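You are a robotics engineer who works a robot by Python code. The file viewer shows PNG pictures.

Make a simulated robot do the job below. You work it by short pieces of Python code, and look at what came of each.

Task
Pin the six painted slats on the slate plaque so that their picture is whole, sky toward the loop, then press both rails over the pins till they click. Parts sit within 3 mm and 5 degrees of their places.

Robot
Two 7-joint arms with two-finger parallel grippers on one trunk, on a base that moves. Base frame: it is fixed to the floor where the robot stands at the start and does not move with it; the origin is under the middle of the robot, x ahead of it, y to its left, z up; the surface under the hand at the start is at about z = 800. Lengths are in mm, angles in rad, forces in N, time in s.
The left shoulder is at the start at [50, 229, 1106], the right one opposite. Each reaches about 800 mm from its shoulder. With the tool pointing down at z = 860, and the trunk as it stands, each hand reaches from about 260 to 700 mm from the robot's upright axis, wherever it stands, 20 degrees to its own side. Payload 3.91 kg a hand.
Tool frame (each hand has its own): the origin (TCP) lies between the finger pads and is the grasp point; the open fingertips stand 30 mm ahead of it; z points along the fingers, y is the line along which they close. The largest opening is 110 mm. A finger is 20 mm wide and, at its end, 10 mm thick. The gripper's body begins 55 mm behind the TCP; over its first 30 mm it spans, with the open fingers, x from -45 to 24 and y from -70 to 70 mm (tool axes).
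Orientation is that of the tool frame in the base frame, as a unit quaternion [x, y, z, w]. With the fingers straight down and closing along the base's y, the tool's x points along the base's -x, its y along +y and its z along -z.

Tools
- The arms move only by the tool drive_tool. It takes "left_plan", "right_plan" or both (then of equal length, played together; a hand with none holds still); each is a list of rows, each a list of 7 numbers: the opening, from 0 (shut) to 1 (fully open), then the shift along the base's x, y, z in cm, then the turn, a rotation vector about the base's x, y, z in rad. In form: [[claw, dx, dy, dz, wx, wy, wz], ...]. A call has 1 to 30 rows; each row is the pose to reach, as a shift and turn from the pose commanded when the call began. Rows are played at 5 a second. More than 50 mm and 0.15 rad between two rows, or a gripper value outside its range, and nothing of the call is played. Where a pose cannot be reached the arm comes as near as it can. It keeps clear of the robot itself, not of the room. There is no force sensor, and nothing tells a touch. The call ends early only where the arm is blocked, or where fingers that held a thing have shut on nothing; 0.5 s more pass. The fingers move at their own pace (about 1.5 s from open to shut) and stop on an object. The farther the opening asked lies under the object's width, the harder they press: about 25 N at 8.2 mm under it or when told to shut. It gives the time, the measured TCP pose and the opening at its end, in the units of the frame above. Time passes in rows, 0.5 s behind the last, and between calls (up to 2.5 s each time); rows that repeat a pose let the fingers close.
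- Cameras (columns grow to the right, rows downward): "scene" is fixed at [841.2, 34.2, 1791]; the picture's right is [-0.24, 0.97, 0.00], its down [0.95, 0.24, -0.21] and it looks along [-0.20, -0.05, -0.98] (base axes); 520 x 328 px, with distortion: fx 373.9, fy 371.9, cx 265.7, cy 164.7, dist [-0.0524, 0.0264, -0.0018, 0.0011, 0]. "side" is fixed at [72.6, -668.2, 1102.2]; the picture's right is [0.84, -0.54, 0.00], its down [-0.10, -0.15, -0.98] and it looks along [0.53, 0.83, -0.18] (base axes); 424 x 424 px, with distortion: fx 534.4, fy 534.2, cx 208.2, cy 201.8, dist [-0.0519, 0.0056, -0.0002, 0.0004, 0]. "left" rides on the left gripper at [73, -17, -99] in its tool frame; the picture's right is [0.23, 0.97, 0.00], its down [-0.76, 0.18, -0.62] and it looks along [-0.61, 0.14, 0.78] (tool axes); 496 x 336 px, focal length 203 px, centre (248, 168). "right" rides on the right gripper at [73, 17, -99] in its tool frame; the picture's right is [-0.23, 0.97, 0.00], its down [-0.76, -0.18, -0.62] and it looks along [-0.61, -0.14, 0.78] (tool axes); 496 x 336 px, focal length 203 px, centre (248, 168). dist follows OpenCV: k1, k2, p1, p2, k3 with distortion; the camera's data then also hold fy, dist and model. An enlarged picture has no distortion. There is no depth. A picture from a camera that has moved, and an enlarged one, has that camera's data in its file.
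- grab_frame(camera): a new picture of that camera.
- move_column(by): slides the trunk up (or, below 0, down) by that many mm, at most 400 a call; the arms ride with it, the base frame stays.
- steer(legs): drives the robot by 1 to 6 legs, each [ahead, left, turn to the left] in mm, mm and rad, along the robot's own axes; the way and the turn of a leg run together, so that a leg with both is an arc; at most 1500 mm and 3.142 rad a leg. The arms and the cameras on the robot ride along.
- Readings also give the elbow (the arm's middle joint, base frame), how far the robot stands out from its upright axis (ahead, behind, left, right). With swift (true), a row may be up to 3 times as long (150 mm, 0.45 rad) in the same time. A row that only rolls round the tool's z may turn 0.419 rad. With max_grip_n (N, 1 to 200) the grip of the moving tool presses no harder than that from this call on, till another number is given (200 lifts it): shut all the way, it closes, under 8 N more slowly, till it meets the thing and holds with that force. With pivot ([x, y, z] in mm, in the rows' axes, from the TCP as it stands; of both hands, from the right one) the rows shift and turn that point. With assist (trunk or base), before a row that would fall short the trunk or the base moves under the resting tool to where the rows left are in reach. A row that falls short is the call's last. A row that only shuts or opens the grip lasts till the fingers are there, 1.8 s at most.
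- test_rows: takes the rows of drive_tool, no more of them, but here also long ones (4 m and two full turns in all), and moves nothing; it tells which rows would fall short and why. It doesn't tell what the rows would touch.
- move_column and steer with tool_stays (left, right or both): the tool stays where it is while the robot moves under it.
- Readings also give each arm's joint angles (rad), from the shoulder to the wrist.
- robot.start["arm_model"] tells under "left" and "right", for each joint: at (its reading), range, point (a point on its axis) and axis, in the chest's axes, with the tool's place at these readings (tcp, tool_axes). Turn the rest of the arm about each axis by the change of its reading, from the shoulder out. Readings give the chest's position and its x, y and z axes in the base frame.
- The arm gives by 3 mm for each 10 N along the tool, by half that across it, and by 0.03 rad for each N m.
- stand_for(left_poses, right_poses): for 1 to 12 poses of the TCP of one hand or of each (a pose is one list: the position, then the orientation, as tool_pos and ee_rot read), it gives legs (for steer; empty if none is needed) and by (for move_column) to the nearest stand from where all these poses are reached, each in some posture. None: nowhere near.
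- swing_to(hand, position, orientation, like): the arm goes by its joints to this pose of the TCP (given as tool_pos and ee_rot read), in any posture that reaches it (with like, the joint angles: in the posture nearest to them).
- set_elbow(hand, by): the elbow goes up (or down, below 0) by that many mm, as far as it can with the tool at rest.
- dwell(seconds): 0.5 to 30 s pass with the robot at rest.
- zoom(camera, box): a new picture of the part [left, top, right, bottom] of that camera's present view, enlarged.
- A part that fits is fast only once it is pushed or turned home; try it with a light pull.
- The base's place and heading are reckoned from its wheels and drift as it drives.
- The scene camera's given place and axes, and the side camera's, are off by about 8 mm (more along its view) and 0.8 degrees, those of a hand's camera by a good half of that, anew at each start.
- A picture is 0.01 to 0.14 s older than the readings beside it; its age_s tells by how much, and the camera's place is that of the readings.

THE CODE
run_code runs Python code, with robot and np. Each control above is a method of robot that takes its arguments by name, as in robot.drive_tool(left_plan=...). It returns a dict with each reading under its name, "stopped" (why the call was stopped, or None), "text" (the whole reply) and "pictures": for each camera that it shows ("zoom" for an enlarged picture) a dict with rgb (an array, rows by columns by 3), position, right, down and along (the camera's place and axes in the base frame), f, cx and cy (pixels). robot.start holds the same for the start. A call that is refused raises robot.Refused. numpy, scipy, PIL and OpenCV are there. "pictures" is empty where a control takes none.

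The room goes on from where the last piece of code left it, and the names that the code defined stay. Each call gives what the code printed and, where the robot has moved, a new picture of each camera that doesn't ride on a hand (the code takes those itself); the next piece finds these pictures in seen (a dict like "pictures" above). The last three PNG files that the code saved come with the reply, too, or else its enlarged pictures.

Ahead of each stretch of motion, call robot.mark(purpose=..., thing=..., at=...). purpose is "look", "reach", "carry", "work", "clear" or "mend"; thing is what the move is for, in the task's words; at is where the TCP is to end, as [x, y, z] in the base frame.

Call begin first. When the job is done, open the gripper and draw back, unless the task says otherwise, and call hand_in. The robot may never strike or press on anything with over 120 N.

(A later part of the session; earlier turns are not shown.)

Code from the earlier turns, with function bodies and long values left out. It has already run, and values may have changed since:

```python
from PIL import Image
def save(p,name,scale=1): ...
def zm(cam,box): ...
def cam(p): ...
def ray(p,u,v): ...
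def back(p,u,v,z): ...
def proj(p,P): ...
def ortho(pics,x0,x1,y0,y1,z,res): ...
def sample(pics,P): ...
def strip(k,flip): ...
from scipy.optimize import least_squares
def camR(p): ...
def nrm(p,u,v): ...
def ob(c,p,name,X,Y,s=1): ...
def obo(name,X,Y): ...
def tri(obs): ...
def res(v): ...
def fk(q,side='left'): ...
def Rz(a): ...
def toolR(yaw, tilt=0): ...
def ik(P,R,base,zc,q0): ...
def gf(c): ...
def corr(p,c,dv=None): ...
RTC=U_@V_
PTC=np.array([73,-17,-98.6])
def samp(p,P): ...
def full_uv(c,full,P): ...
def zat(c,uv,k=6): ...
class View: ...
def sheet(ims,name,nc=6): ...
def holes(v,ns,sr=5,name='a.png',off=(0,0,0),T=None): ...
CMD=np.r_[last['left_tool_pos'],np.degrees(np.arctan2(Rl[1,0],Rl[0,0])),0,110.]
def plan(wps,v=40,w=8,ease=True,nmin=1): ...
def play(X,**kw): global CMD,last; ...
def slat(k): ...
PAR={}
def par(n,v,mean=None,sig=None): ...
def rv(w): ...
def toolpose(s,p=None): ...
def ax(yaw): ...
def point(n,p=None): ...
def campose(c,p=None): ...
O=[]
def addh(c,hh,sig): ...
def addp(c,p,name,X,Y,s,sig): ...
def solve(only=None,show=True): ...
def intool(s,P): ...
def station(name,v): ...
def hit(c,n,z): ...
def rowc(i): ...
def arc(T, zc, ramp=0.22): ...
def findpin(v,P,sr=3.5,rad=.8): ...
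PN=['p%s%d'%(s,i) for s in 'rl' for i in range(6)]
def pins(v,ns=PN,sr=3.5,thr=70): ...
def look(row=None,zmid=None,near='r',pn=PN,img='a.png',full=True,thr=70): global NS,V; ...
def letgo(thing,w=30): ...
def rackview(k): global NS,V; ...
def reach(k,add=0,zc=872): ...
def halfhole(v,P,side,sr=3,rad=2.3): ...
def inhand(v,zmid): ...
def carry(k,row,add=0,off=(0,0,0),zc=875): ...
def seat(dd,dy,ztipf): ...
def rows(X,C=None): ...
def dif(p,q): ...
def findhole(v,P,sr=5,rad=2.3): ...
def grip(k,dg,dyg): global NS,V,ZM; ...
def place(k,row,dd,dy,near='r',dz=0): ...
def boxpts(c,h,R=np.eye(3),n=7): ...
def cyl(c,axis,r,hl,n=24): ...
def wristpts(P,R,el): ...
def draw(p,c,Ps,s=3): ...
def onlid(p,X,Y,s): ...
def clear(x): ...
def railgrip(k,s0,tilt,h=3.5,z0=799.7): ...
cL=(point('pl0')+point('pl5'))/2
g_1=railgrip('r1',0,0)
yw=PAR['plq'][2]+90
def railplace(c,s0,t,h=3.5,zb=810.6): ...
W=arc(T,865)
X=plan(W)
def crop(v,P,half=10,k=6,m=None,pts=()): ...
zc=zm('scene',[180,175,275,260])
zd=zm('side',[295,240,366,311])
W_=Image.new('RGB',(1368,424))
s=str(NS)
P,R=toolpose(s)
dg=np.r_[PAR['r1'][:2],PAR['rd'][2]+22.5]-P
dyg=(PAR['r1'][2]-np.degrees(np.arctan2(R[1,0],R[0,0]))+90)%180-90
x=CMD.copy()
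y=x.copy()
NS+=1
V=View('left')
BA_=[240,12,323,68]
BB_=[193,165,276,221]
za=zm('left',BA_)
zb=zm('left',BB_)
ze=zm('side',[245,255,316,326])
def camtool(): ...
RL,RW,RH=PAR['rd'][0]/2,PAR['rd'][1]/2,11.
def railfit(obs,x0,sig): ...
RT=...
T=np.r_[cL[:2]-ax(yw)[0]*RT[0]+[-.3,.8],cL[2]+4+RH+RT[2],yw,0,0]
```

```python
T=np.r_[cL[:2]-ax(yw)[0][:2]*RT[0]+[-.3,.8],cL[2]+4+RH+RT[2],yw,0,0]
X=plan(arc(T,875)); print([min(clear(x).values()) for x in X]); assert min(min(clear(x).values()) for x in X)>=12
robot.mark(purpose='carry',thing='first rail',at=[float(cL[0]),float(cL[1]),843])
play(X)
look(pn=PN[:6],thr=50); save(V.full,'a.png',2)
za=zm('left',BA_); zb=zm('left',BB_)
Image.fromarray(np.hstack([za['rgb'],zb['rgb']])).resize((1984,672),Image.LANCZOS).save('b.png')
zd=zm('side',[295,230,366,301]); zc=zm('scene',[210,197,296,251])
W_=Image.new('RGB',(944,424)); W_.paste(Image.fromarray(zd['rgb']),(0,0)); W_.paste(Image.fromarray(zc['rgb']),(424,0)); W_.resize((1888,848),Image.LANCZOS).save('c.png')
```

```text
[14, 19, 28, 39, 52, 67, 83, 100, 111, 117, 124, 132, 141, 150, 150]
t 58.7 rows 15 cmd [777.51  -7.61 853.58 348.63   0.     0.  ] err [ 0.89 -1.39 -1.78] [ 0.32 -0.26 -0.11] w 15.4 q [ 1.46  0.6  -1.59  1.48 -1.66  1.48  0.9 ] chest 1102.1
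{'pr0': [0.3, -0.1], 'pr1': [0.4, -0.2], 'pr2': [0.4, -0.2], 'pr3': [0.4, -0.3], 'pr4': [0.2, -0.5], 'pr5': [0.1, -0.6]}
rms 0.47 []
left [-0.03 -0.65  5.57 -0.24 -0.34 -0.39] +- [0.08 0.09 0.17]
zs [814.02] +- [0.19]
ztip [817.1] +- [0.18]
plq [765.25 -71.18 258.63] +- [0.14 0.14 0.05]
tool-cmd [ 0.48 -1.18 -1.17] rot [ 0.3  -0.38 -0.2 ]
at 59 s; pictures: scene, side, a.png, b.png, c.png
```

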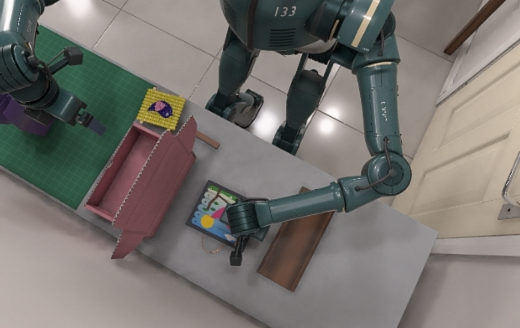

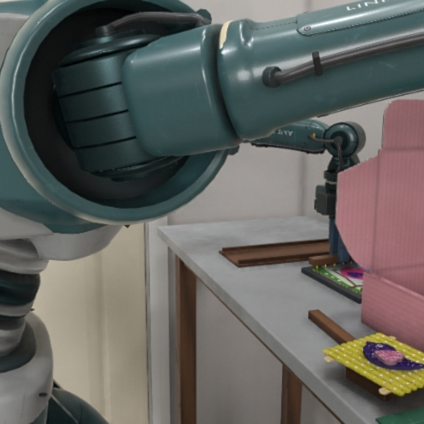

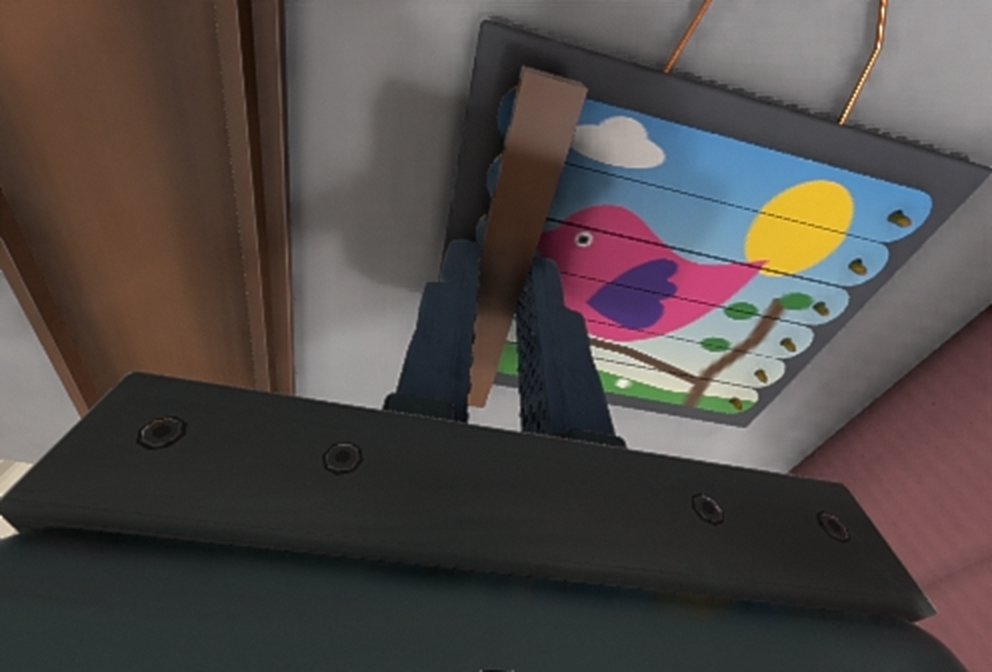

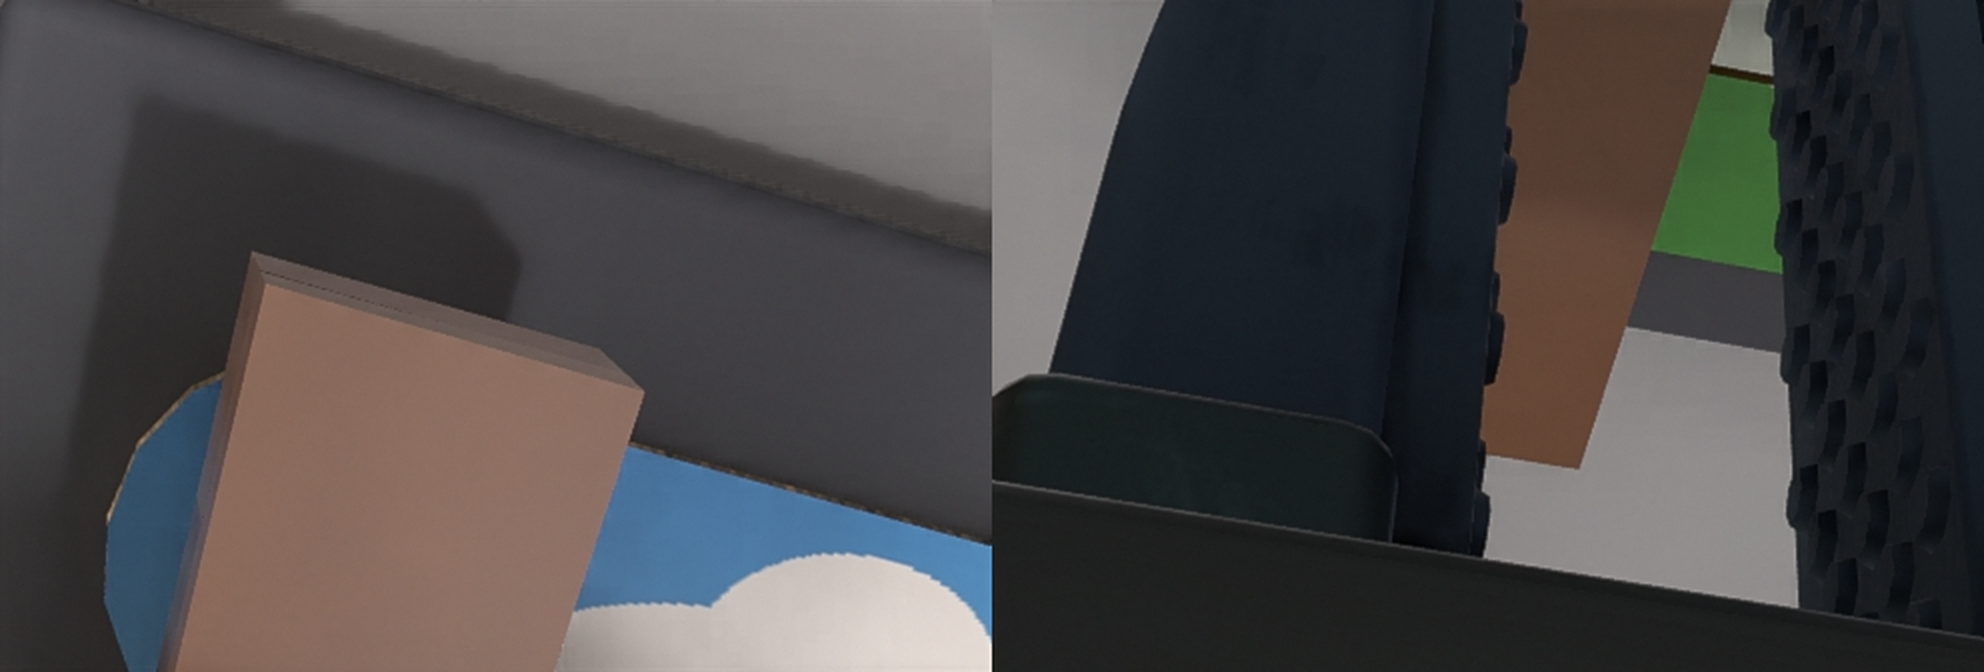

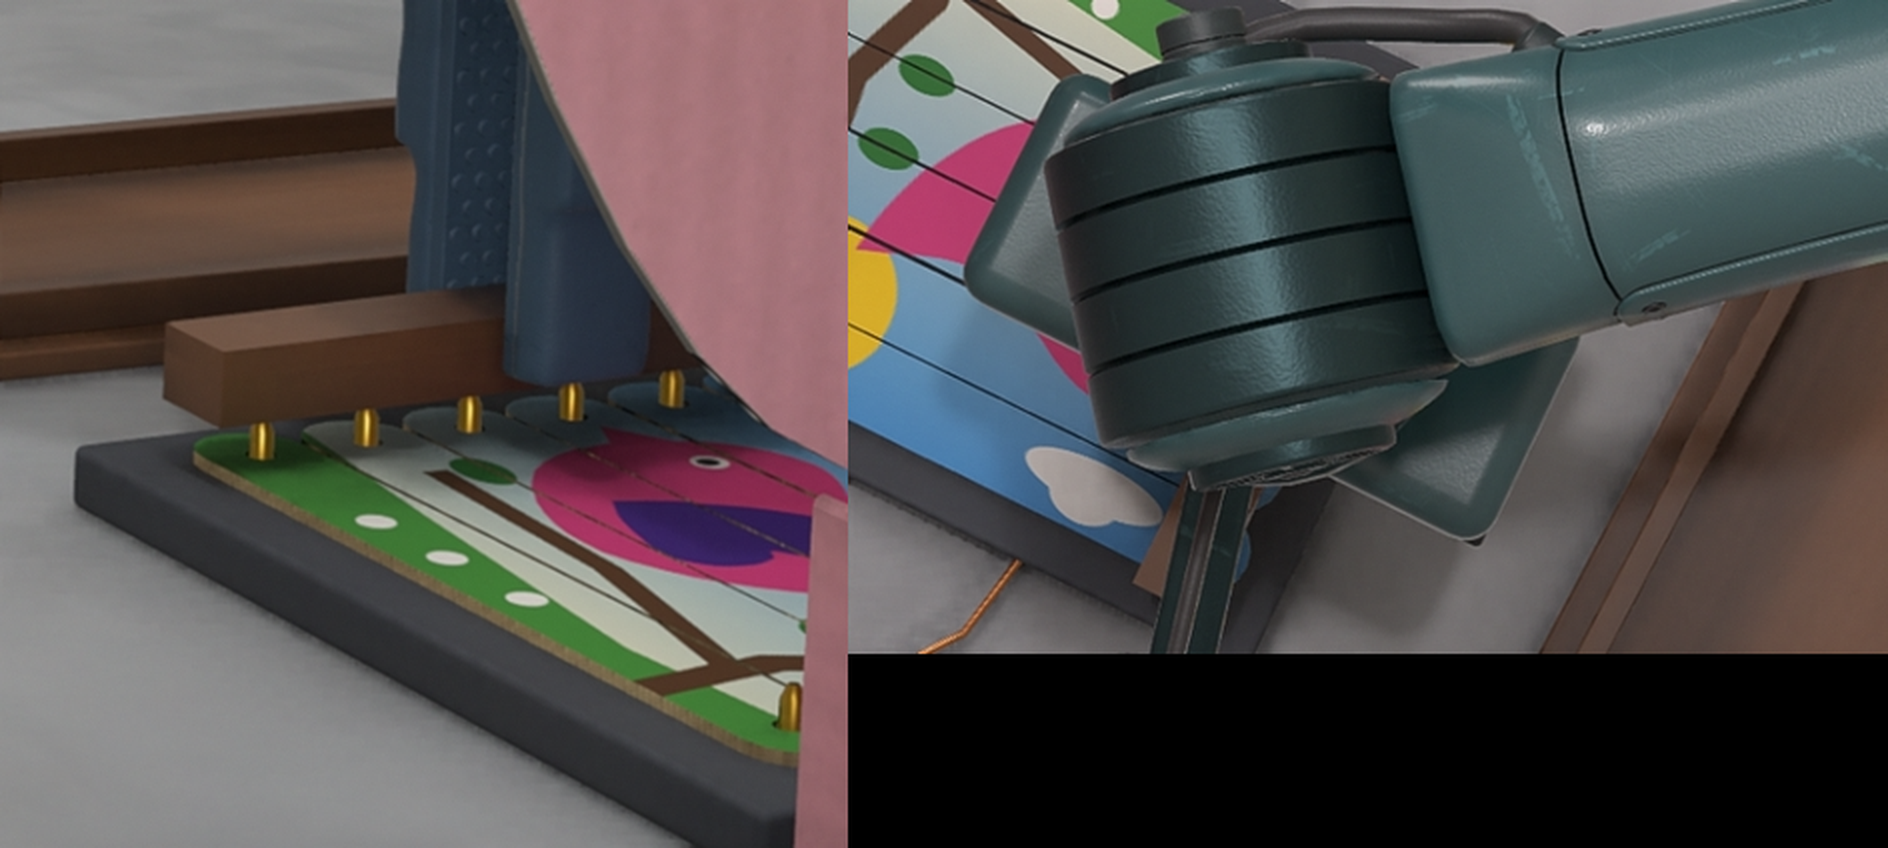

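```python
_point=point
def point(n,p=None):
    if isinstance(n,tuple) and n[0]=='t':
        P,R=toolpose(n[1],p or PAR); return P+R@np.array(n[2])
    return _point(n,p)
def railpt(c): return tuple(RT[:3]+rv(RT[3:])@(np.array(c)*[RL,RW,RH]))
s=str(NS)
for c,cam_,p,X_,Y_ in [((-1,-1,0),'side',zd,166,323),((-1,1,0),'side',zd,221,351),((-1,1,1),'side',zd,220,429),((-1,-1,1),'side',zd,164,399),((1,1,0),'scene',zc,1132-848,583)]:
    print(c,proj(corr(p,cam_),point(('t',s,railpt(c))))*2,X_,Y_); addp(cam_,p,('t',s,railpt(c)),X_,Y_,2,.0003)
print([proj(corr(zd,'side'),point('pl%d'%i))*2 for i in(5,3,1)])
def railerr(col):
    s=str(NS); k=2.5*PAR['pitch'][0]/RL; a=point(('t',s,railpt((k,0,1)))); b=point(('t',s,railpt((-k,0,1)))); A,B=point('p%s0'%col),point('p%s5'%col)
    dy=np.degrees(np.cross(a-b,A-B)[2]/np.linalg.norm(A-B)**2); print('pin tip - rail bottom',A-a,B-b,'dyaw %.2f'%dy); return (A+B-a-b)/2,dy
railerr('l'); solve(show=[]); dd,dy=railerr('l')
```

```text
(-1, -1, 0) [165.48 326.21] 166 323
(-1, 1, 0) [223.24 355.28] 221 351
(-1, 1, 1) [220.46 425.59] 220 429
(-1, -1, 1) [162.87 395.51] 164 399
(1, 1, 0) [283.99 582.65] 284 583
[array([262.59, 417.24]), array([470.57, 391.04]), array([672.79, 365.57])]
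pin tip - rail bottom [-0.38  0.27 -3.03] [-0.43  0.05 -2.54] dyaw 0.14
rms 0.49 []
pin tip - rail bottom [-0.39  0.26 -3.04] [-0.43  0.03 -2.55] dyaw 0.14
at 59 s; pictures: none, as the robot has not moved
```

```python
RH=12.
O[:]=[o_ for o_ in O if not(isinstance(o_[1],tuple) and o_[1][0]=='t')]
x=CMD.copy(); x[:2]+=dd[:2]; x[3]+=dy; x[2]-=1.3; m=x.copy(); m[2]-=3; y=x.copy(); y[2]=844.5; m2=(m+y)/2
robot.mark(purpose='work',thing='first rail',at=[float(t) for t in y[:3]])
play(np.array([x,m,m2,y]))
def check1():
    global zd,za,zb
    look(pn=PN[:6],thr=50,full=False); railerr('l')
    za=zm('left',BA_); zb=zm('left',BB_)
    Image.fromarray(np.hstack([za['rgb'],zb['rgb']])).resize((1984,672),Image.LANCZOS).save('b.png')
    zd=zm('side',[295,230,366,301]); save(zd,'c.png',3)
check1()
```

```text
t 59.6 rows 4 cmd [777.1   -7.47 844.5  348.77   0.     0.  ] err [ 1.   -1.83  1.5 ] [ 0.3  -0.49 -0.13] w 15.4 q [ 1.45  0.6  -1.6   1.47 -1.67  1.47  0.9 ] chest 1102.1
{'pr0': [-0.4, -2.0], 'pr1': [-0.5, -1.9], 'pr2': [-0.7, -1.8], 'pr3': [-0.8, -1.8], 'pr4': [-1.0, -1.8], 'pr5': [-1.1, -1.7]}
rms 0.47 []
tool-cmd [ 0.91 -1.66  1.27] rot [ 0.33 -0.4  -0.22]
pin tip - rail bottom [-0.44  0.48  4.6 ] [-0.45  0.45  5.11] dyaw 0.01
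at 60 s; pictures: scene, side, a.png, b.png, c.png
```

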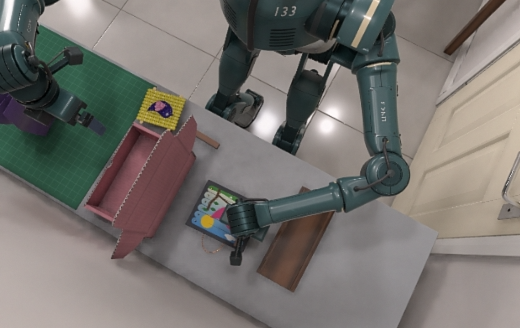

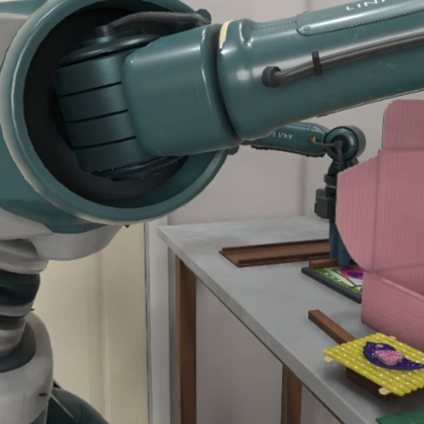

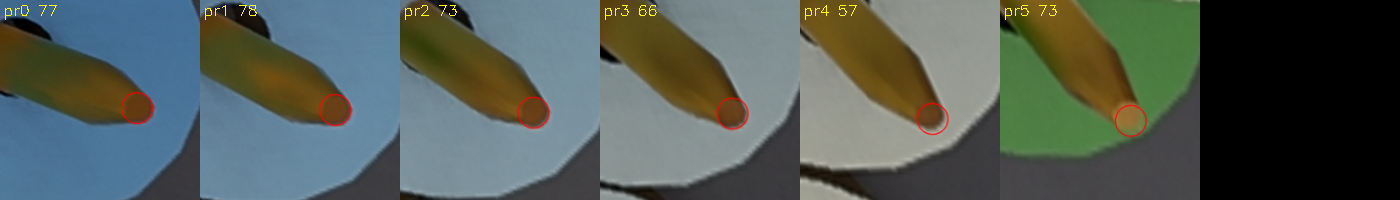

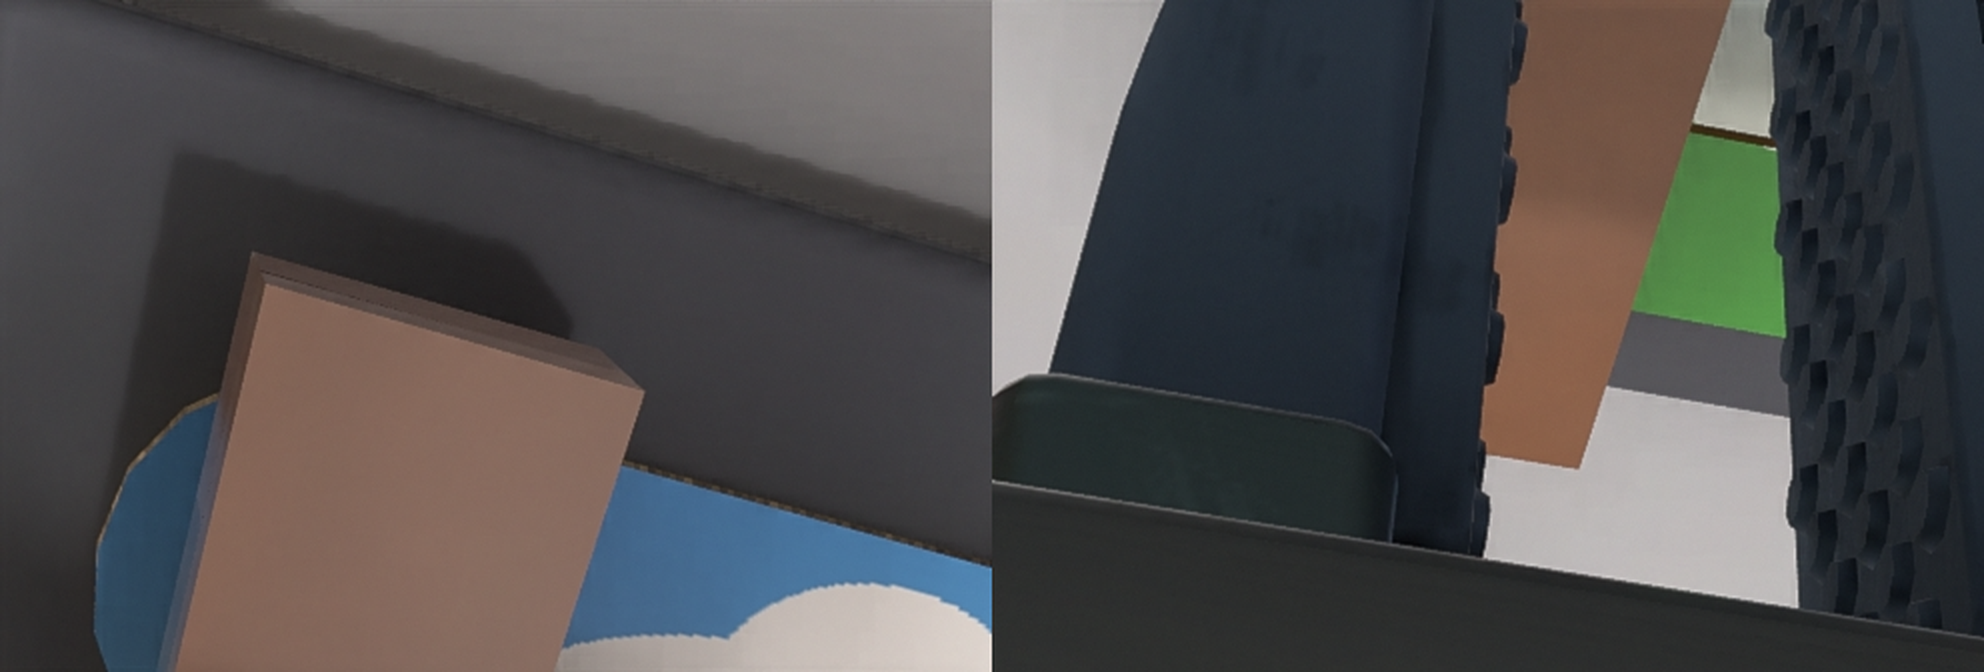

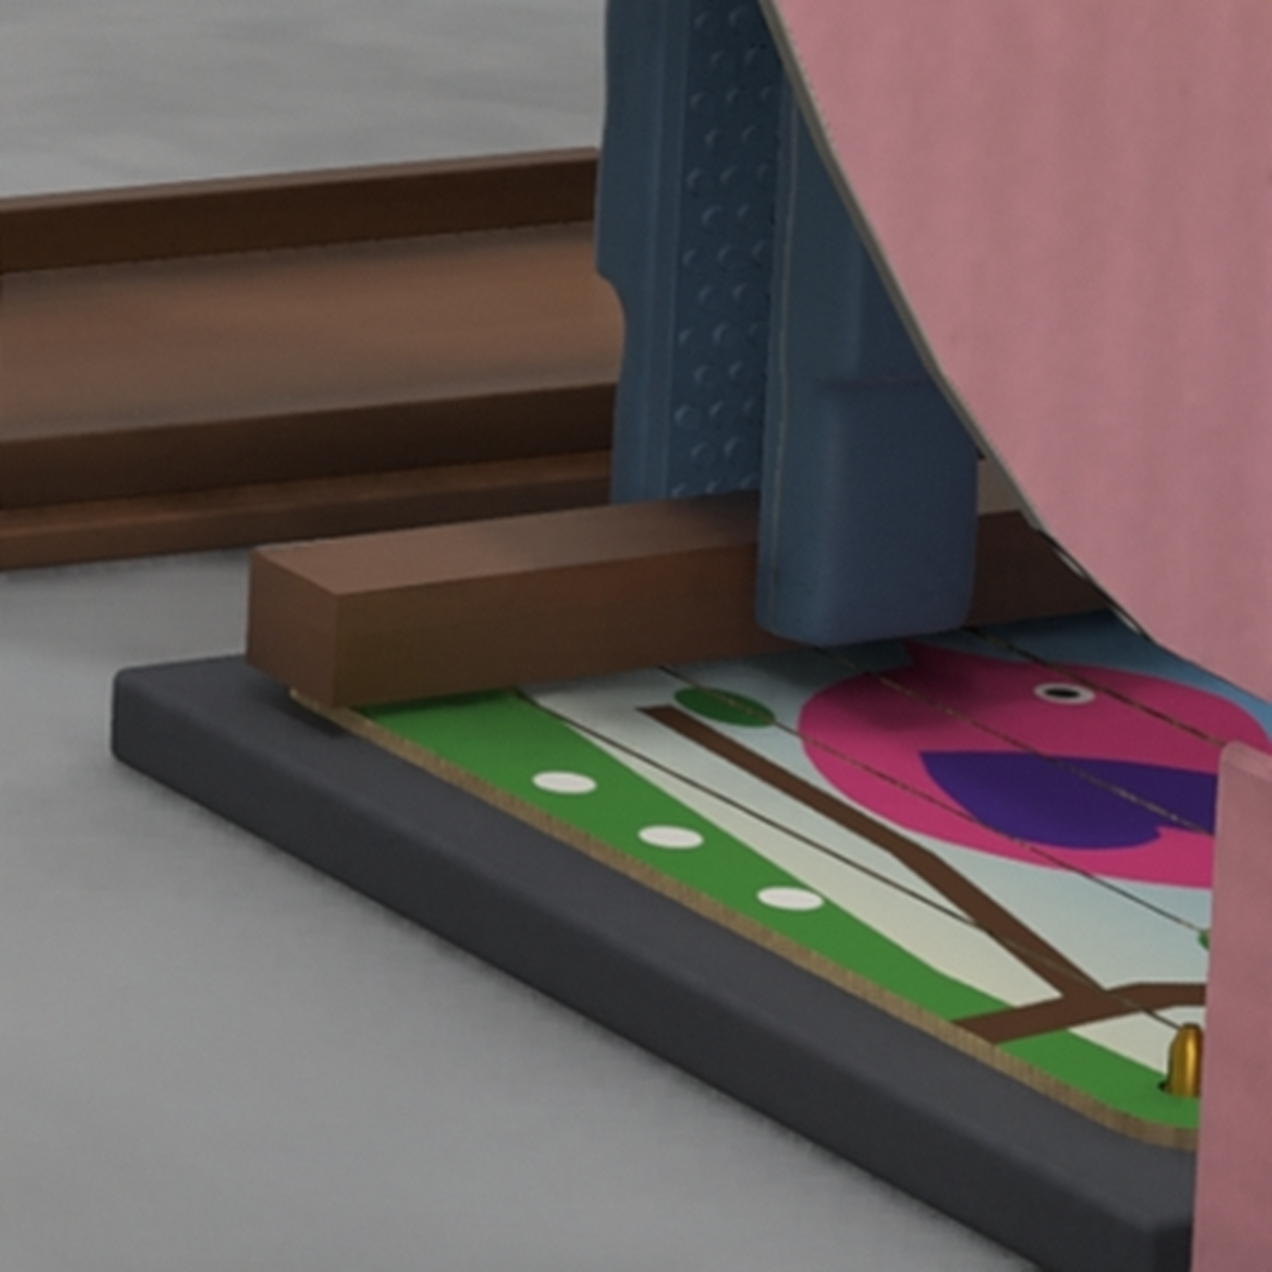

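```python
x=CMD.copy(); x[:2]+=[-.3,.3]
X=np.array([x-[0,0,d_,0,0,0] for d_ in(2.5,5,7.5,9.5)])
robot.mark(purpose='work',thing='first rail',at=[float(x[0]),float(x[1]),844.])
play(X); check1()
```

```text
t 60.7 rows 4 cmd [776.8   -7.17 835.   348.77   0.     0.  ] err [ 1.5  -1.43 10.2 ] [ 0.21 -0.25 -0.13] w 15.4 q [ 1.45  0.6  -1.6   1.46 -1.67  1.46  0.89] chest 1102.7
{'pr0': [0.2, 1.1], 'pr1': [0.2, 1.1], 'pr2': [0.3, 1.0], 'pr3': [0.3, 0.9], 'pr4': [0.1, 0.8], 'pr5': [0.1, 0.7]}
rms 0.48 []
tool-cmd [ 0.8  -1.6   9.54] rot [ 0.15 -0.34 -0.13]
pin tip - rail bottom [-0.01  0.16  5.85] [0.01 0.27 6.32] dyaw -0.07
at 61 s; pictures: scene, side, a.png, b.png, c.png
```

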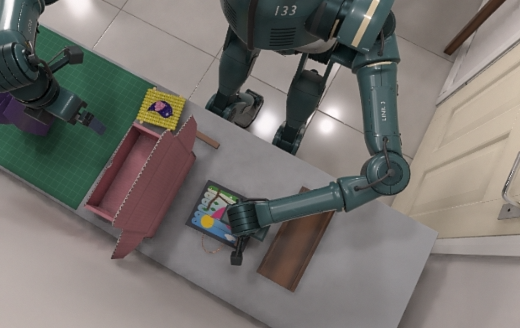

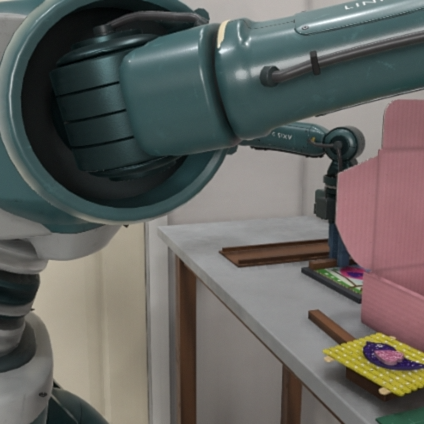

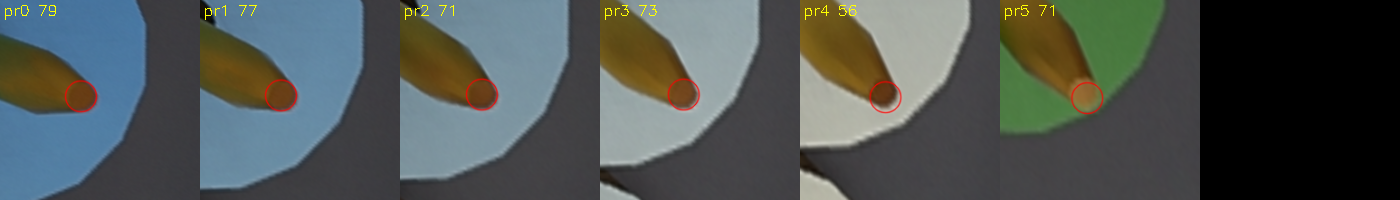

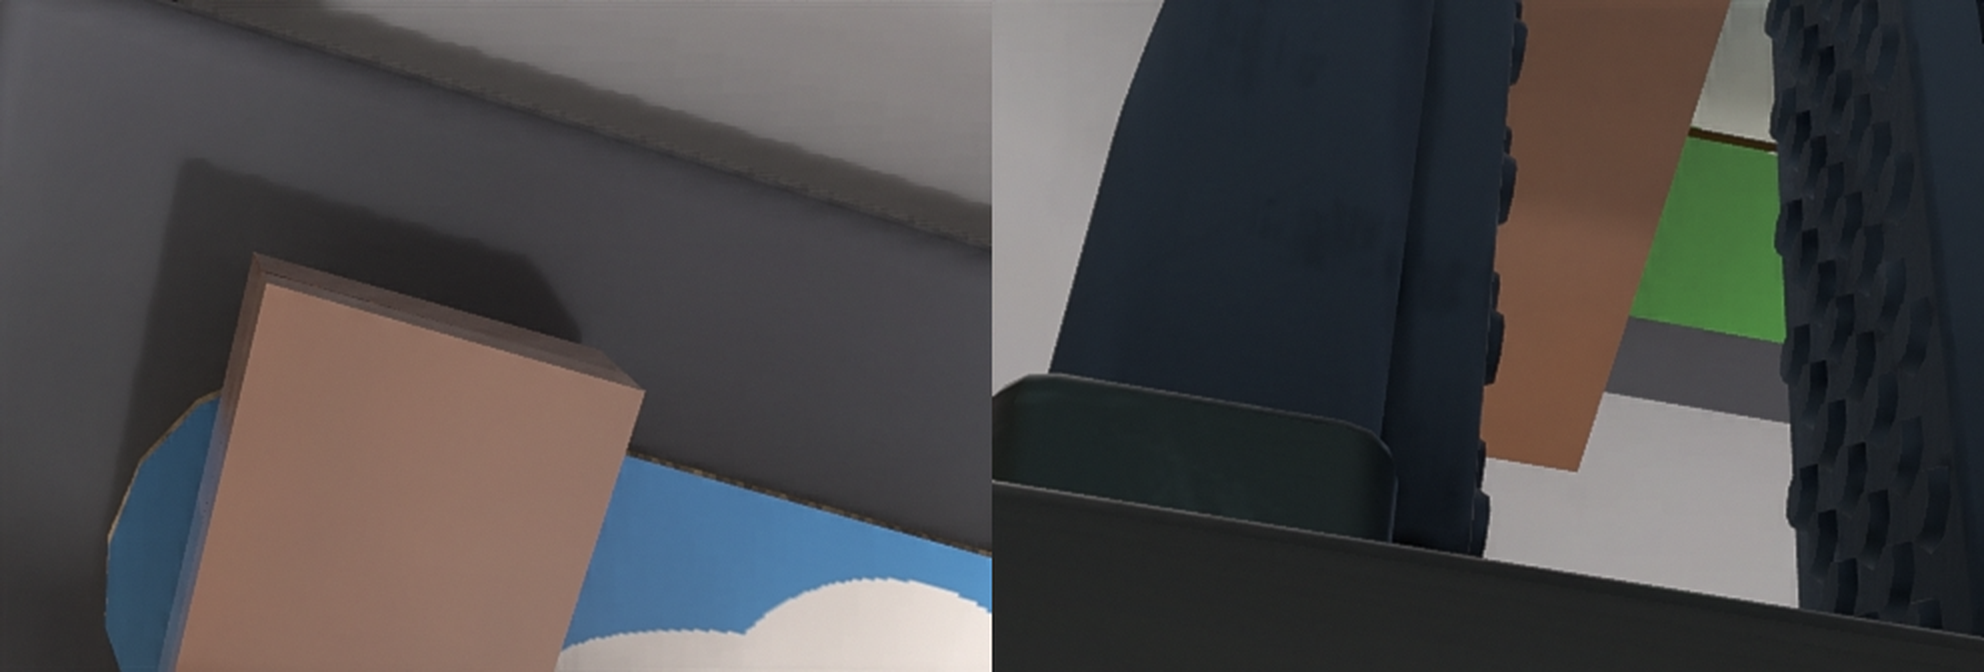

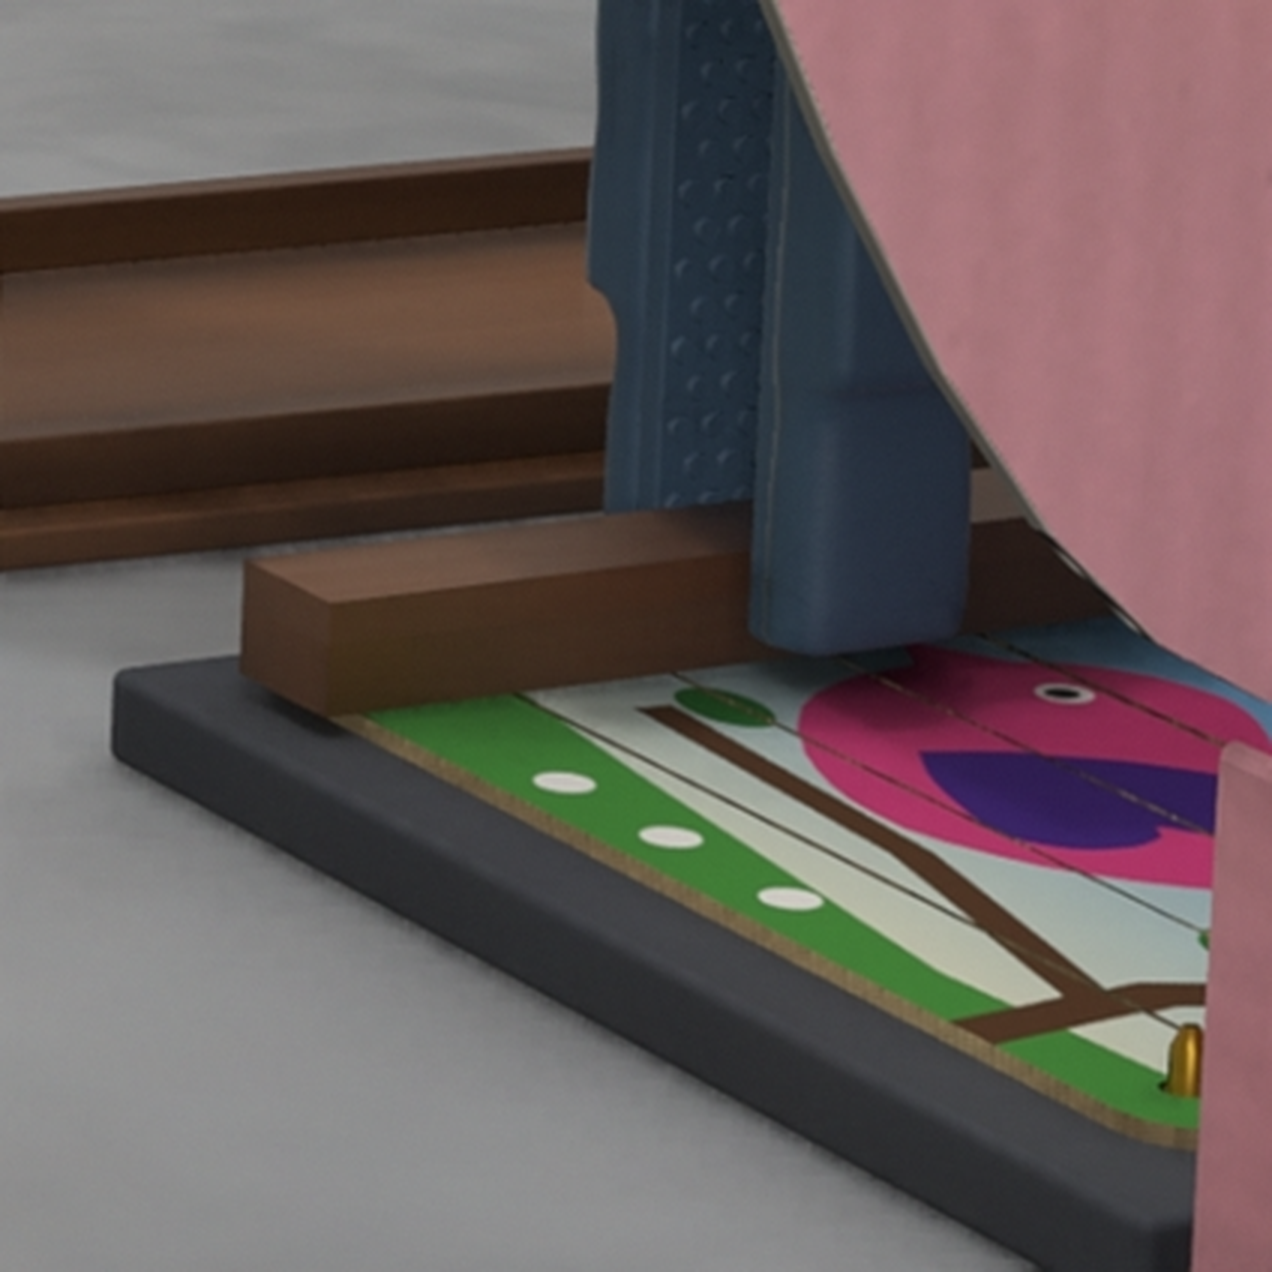

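```python
zd0=zd
x=CMD.copy(); X=np.array([np.r_[x[:2],z_,x[3:]] for z_ in(840,844,846.8)])
robot.mark(purpose='work',thing='first rail',at=[float(x[0]),float(x[1]),846.8])
play(X); check1()
Image.fromarray(dif(zd0,zd)).resize((848,848)).save('a.png')
```

```text
t 61.6 rows 3 cmd [776.8   -7.17 846.8  348.77   0.     0.  ] err [ 1.5  -1.43 -1.6 ] [ 0.22 -0.14 -0.13] w 15.4 q [ 1.45  0.6  -1.6   1.47 -1.67  1.47  0.9 ] chest 1101.5
{'pr0': [0.1, 1.0], 'pr1': [0.1, 1.0], 'pr2': [0.1, 0.9], 'pr3': [0.1, 0.8], 'pr4': [0.1, 0.7], 'pr5': [-0.1, 0.6]}
rms 0.48 []
tool-cmd [ 0.82 -1.46 -2.19] rot [ 0.14 -0.26 -0.14]
pin tip - rail bottom [0.02 0.03 5.84] [0.04 0.13 6.19] dyaw -0.06
at 62 s; pictures: scene, side, b.png, c.png, a.png
```

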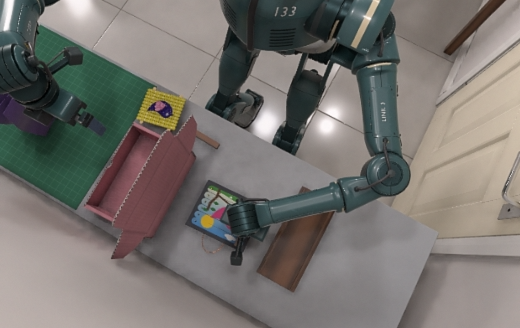

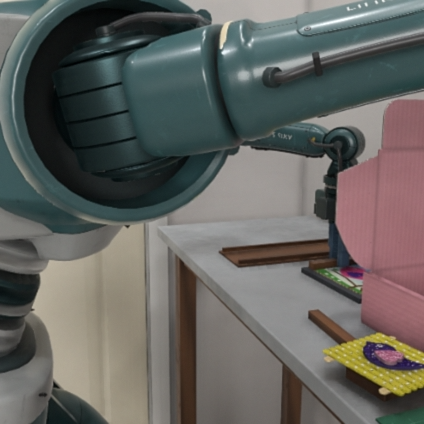

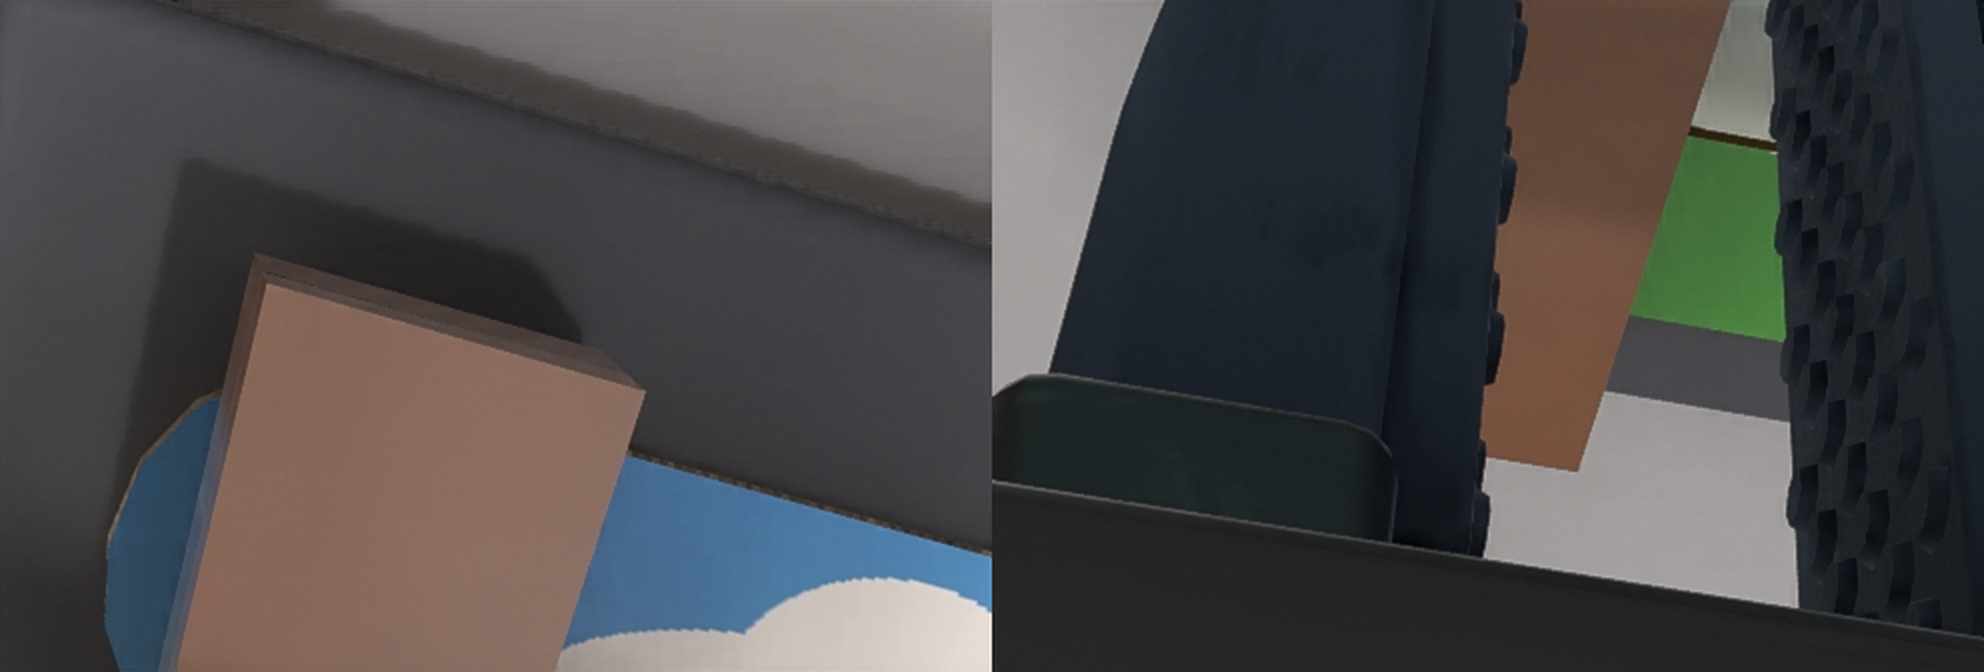

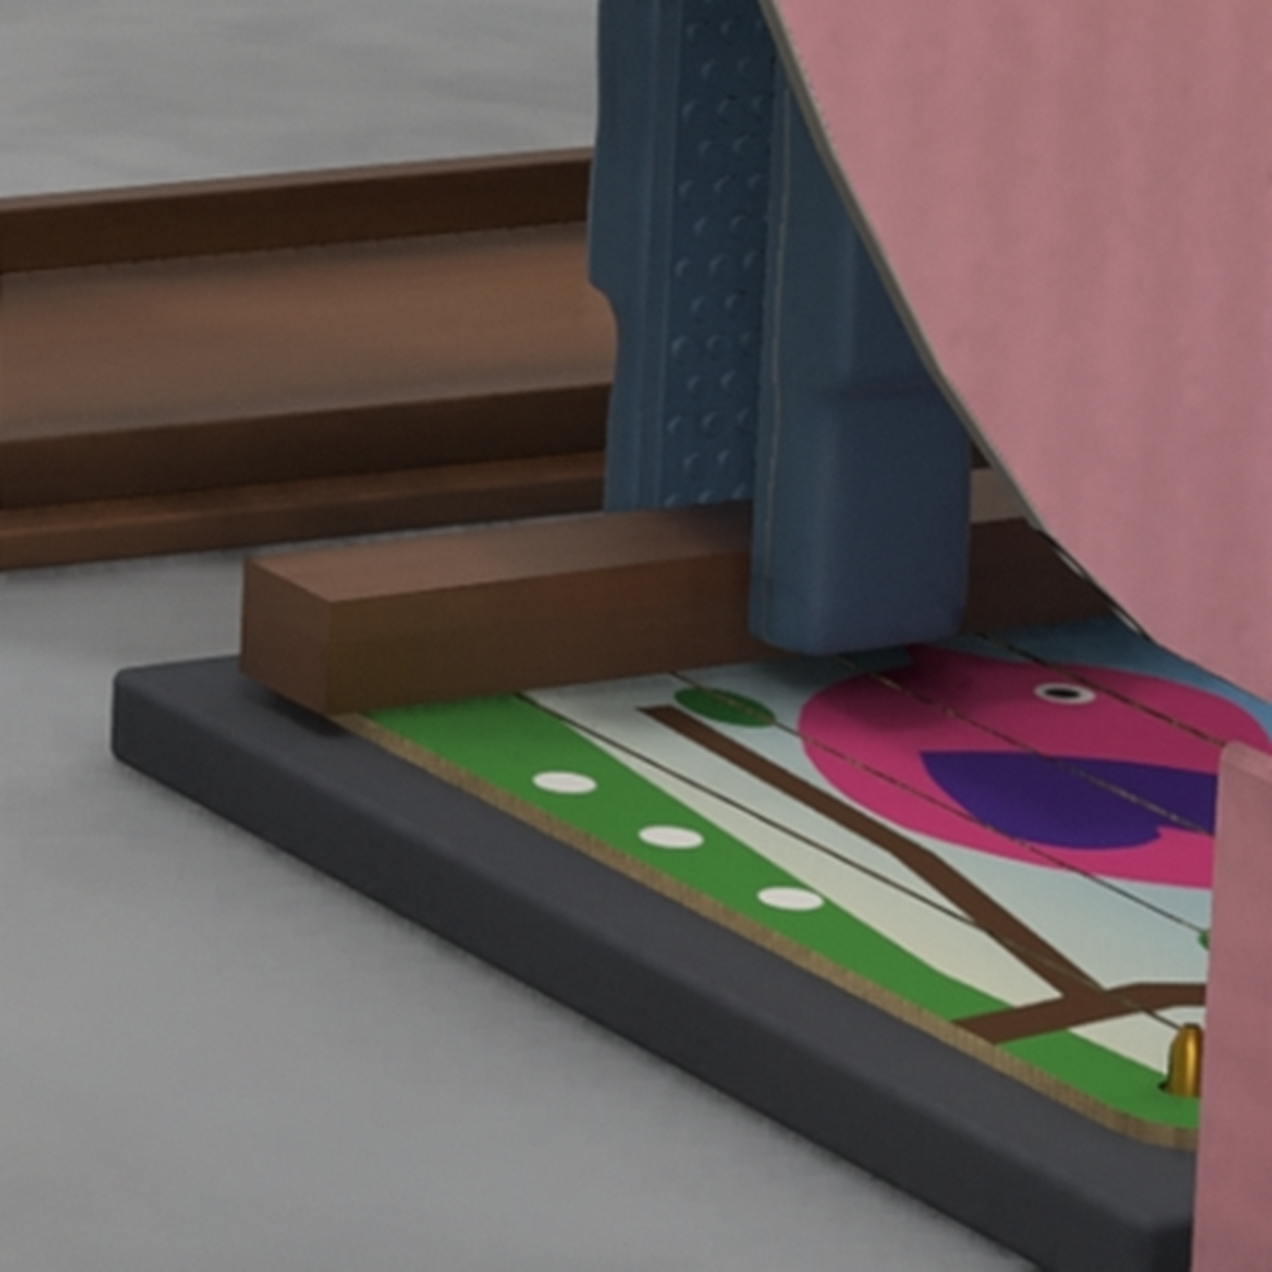

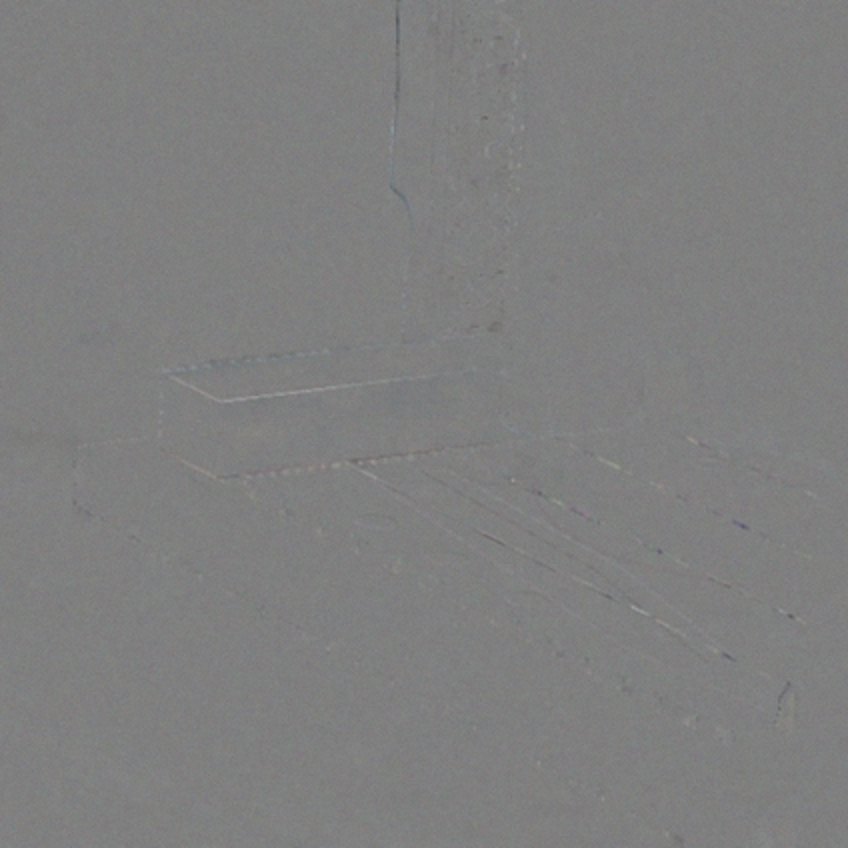

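```python
x=CMD.copy(); x[2]=848.8
robot.mark(purpose='work',thing='first rail',at=[float(x[0]),float(x[1]),848.8])
play(np.array([x])); check1()
Image.fromarray(dif(zd0,zd)).resize((848,848)).save('a.png')
```

```text
t 62.1 rows 1 cmd [776.8   -7.17 848.8  348.77   0.     0.  ] err [ 1.1  -0.33 -2.7 ] [ 0.34 -0.03 -0.25] w 15.4 q [ 1.45  0.6  -1.6   1.47 -1.67  1.47  0.9 ] chest 1101.7
{'pr0': [-0.2, -1.3], 'pr1': [-0.4, -1.3], 'pr2': [-0.7, -1.3], 'pr3': [-0.9, -1.4], 'pr4': [-1.4, -1.5], 'pr5': [-1.8, -1.6]}
rms 0.48 []
tool-cmd [ 0.98 -1.57 -3.59] rot [ 0.32 -0.2  -0.24]
pin tip - rail bottom [-0.1   0.11  5.32] [-0.11  0.06  5.52] dyaw 0.03
at 62 s; pictures: scene, side, b.png, c.png, a.png
```

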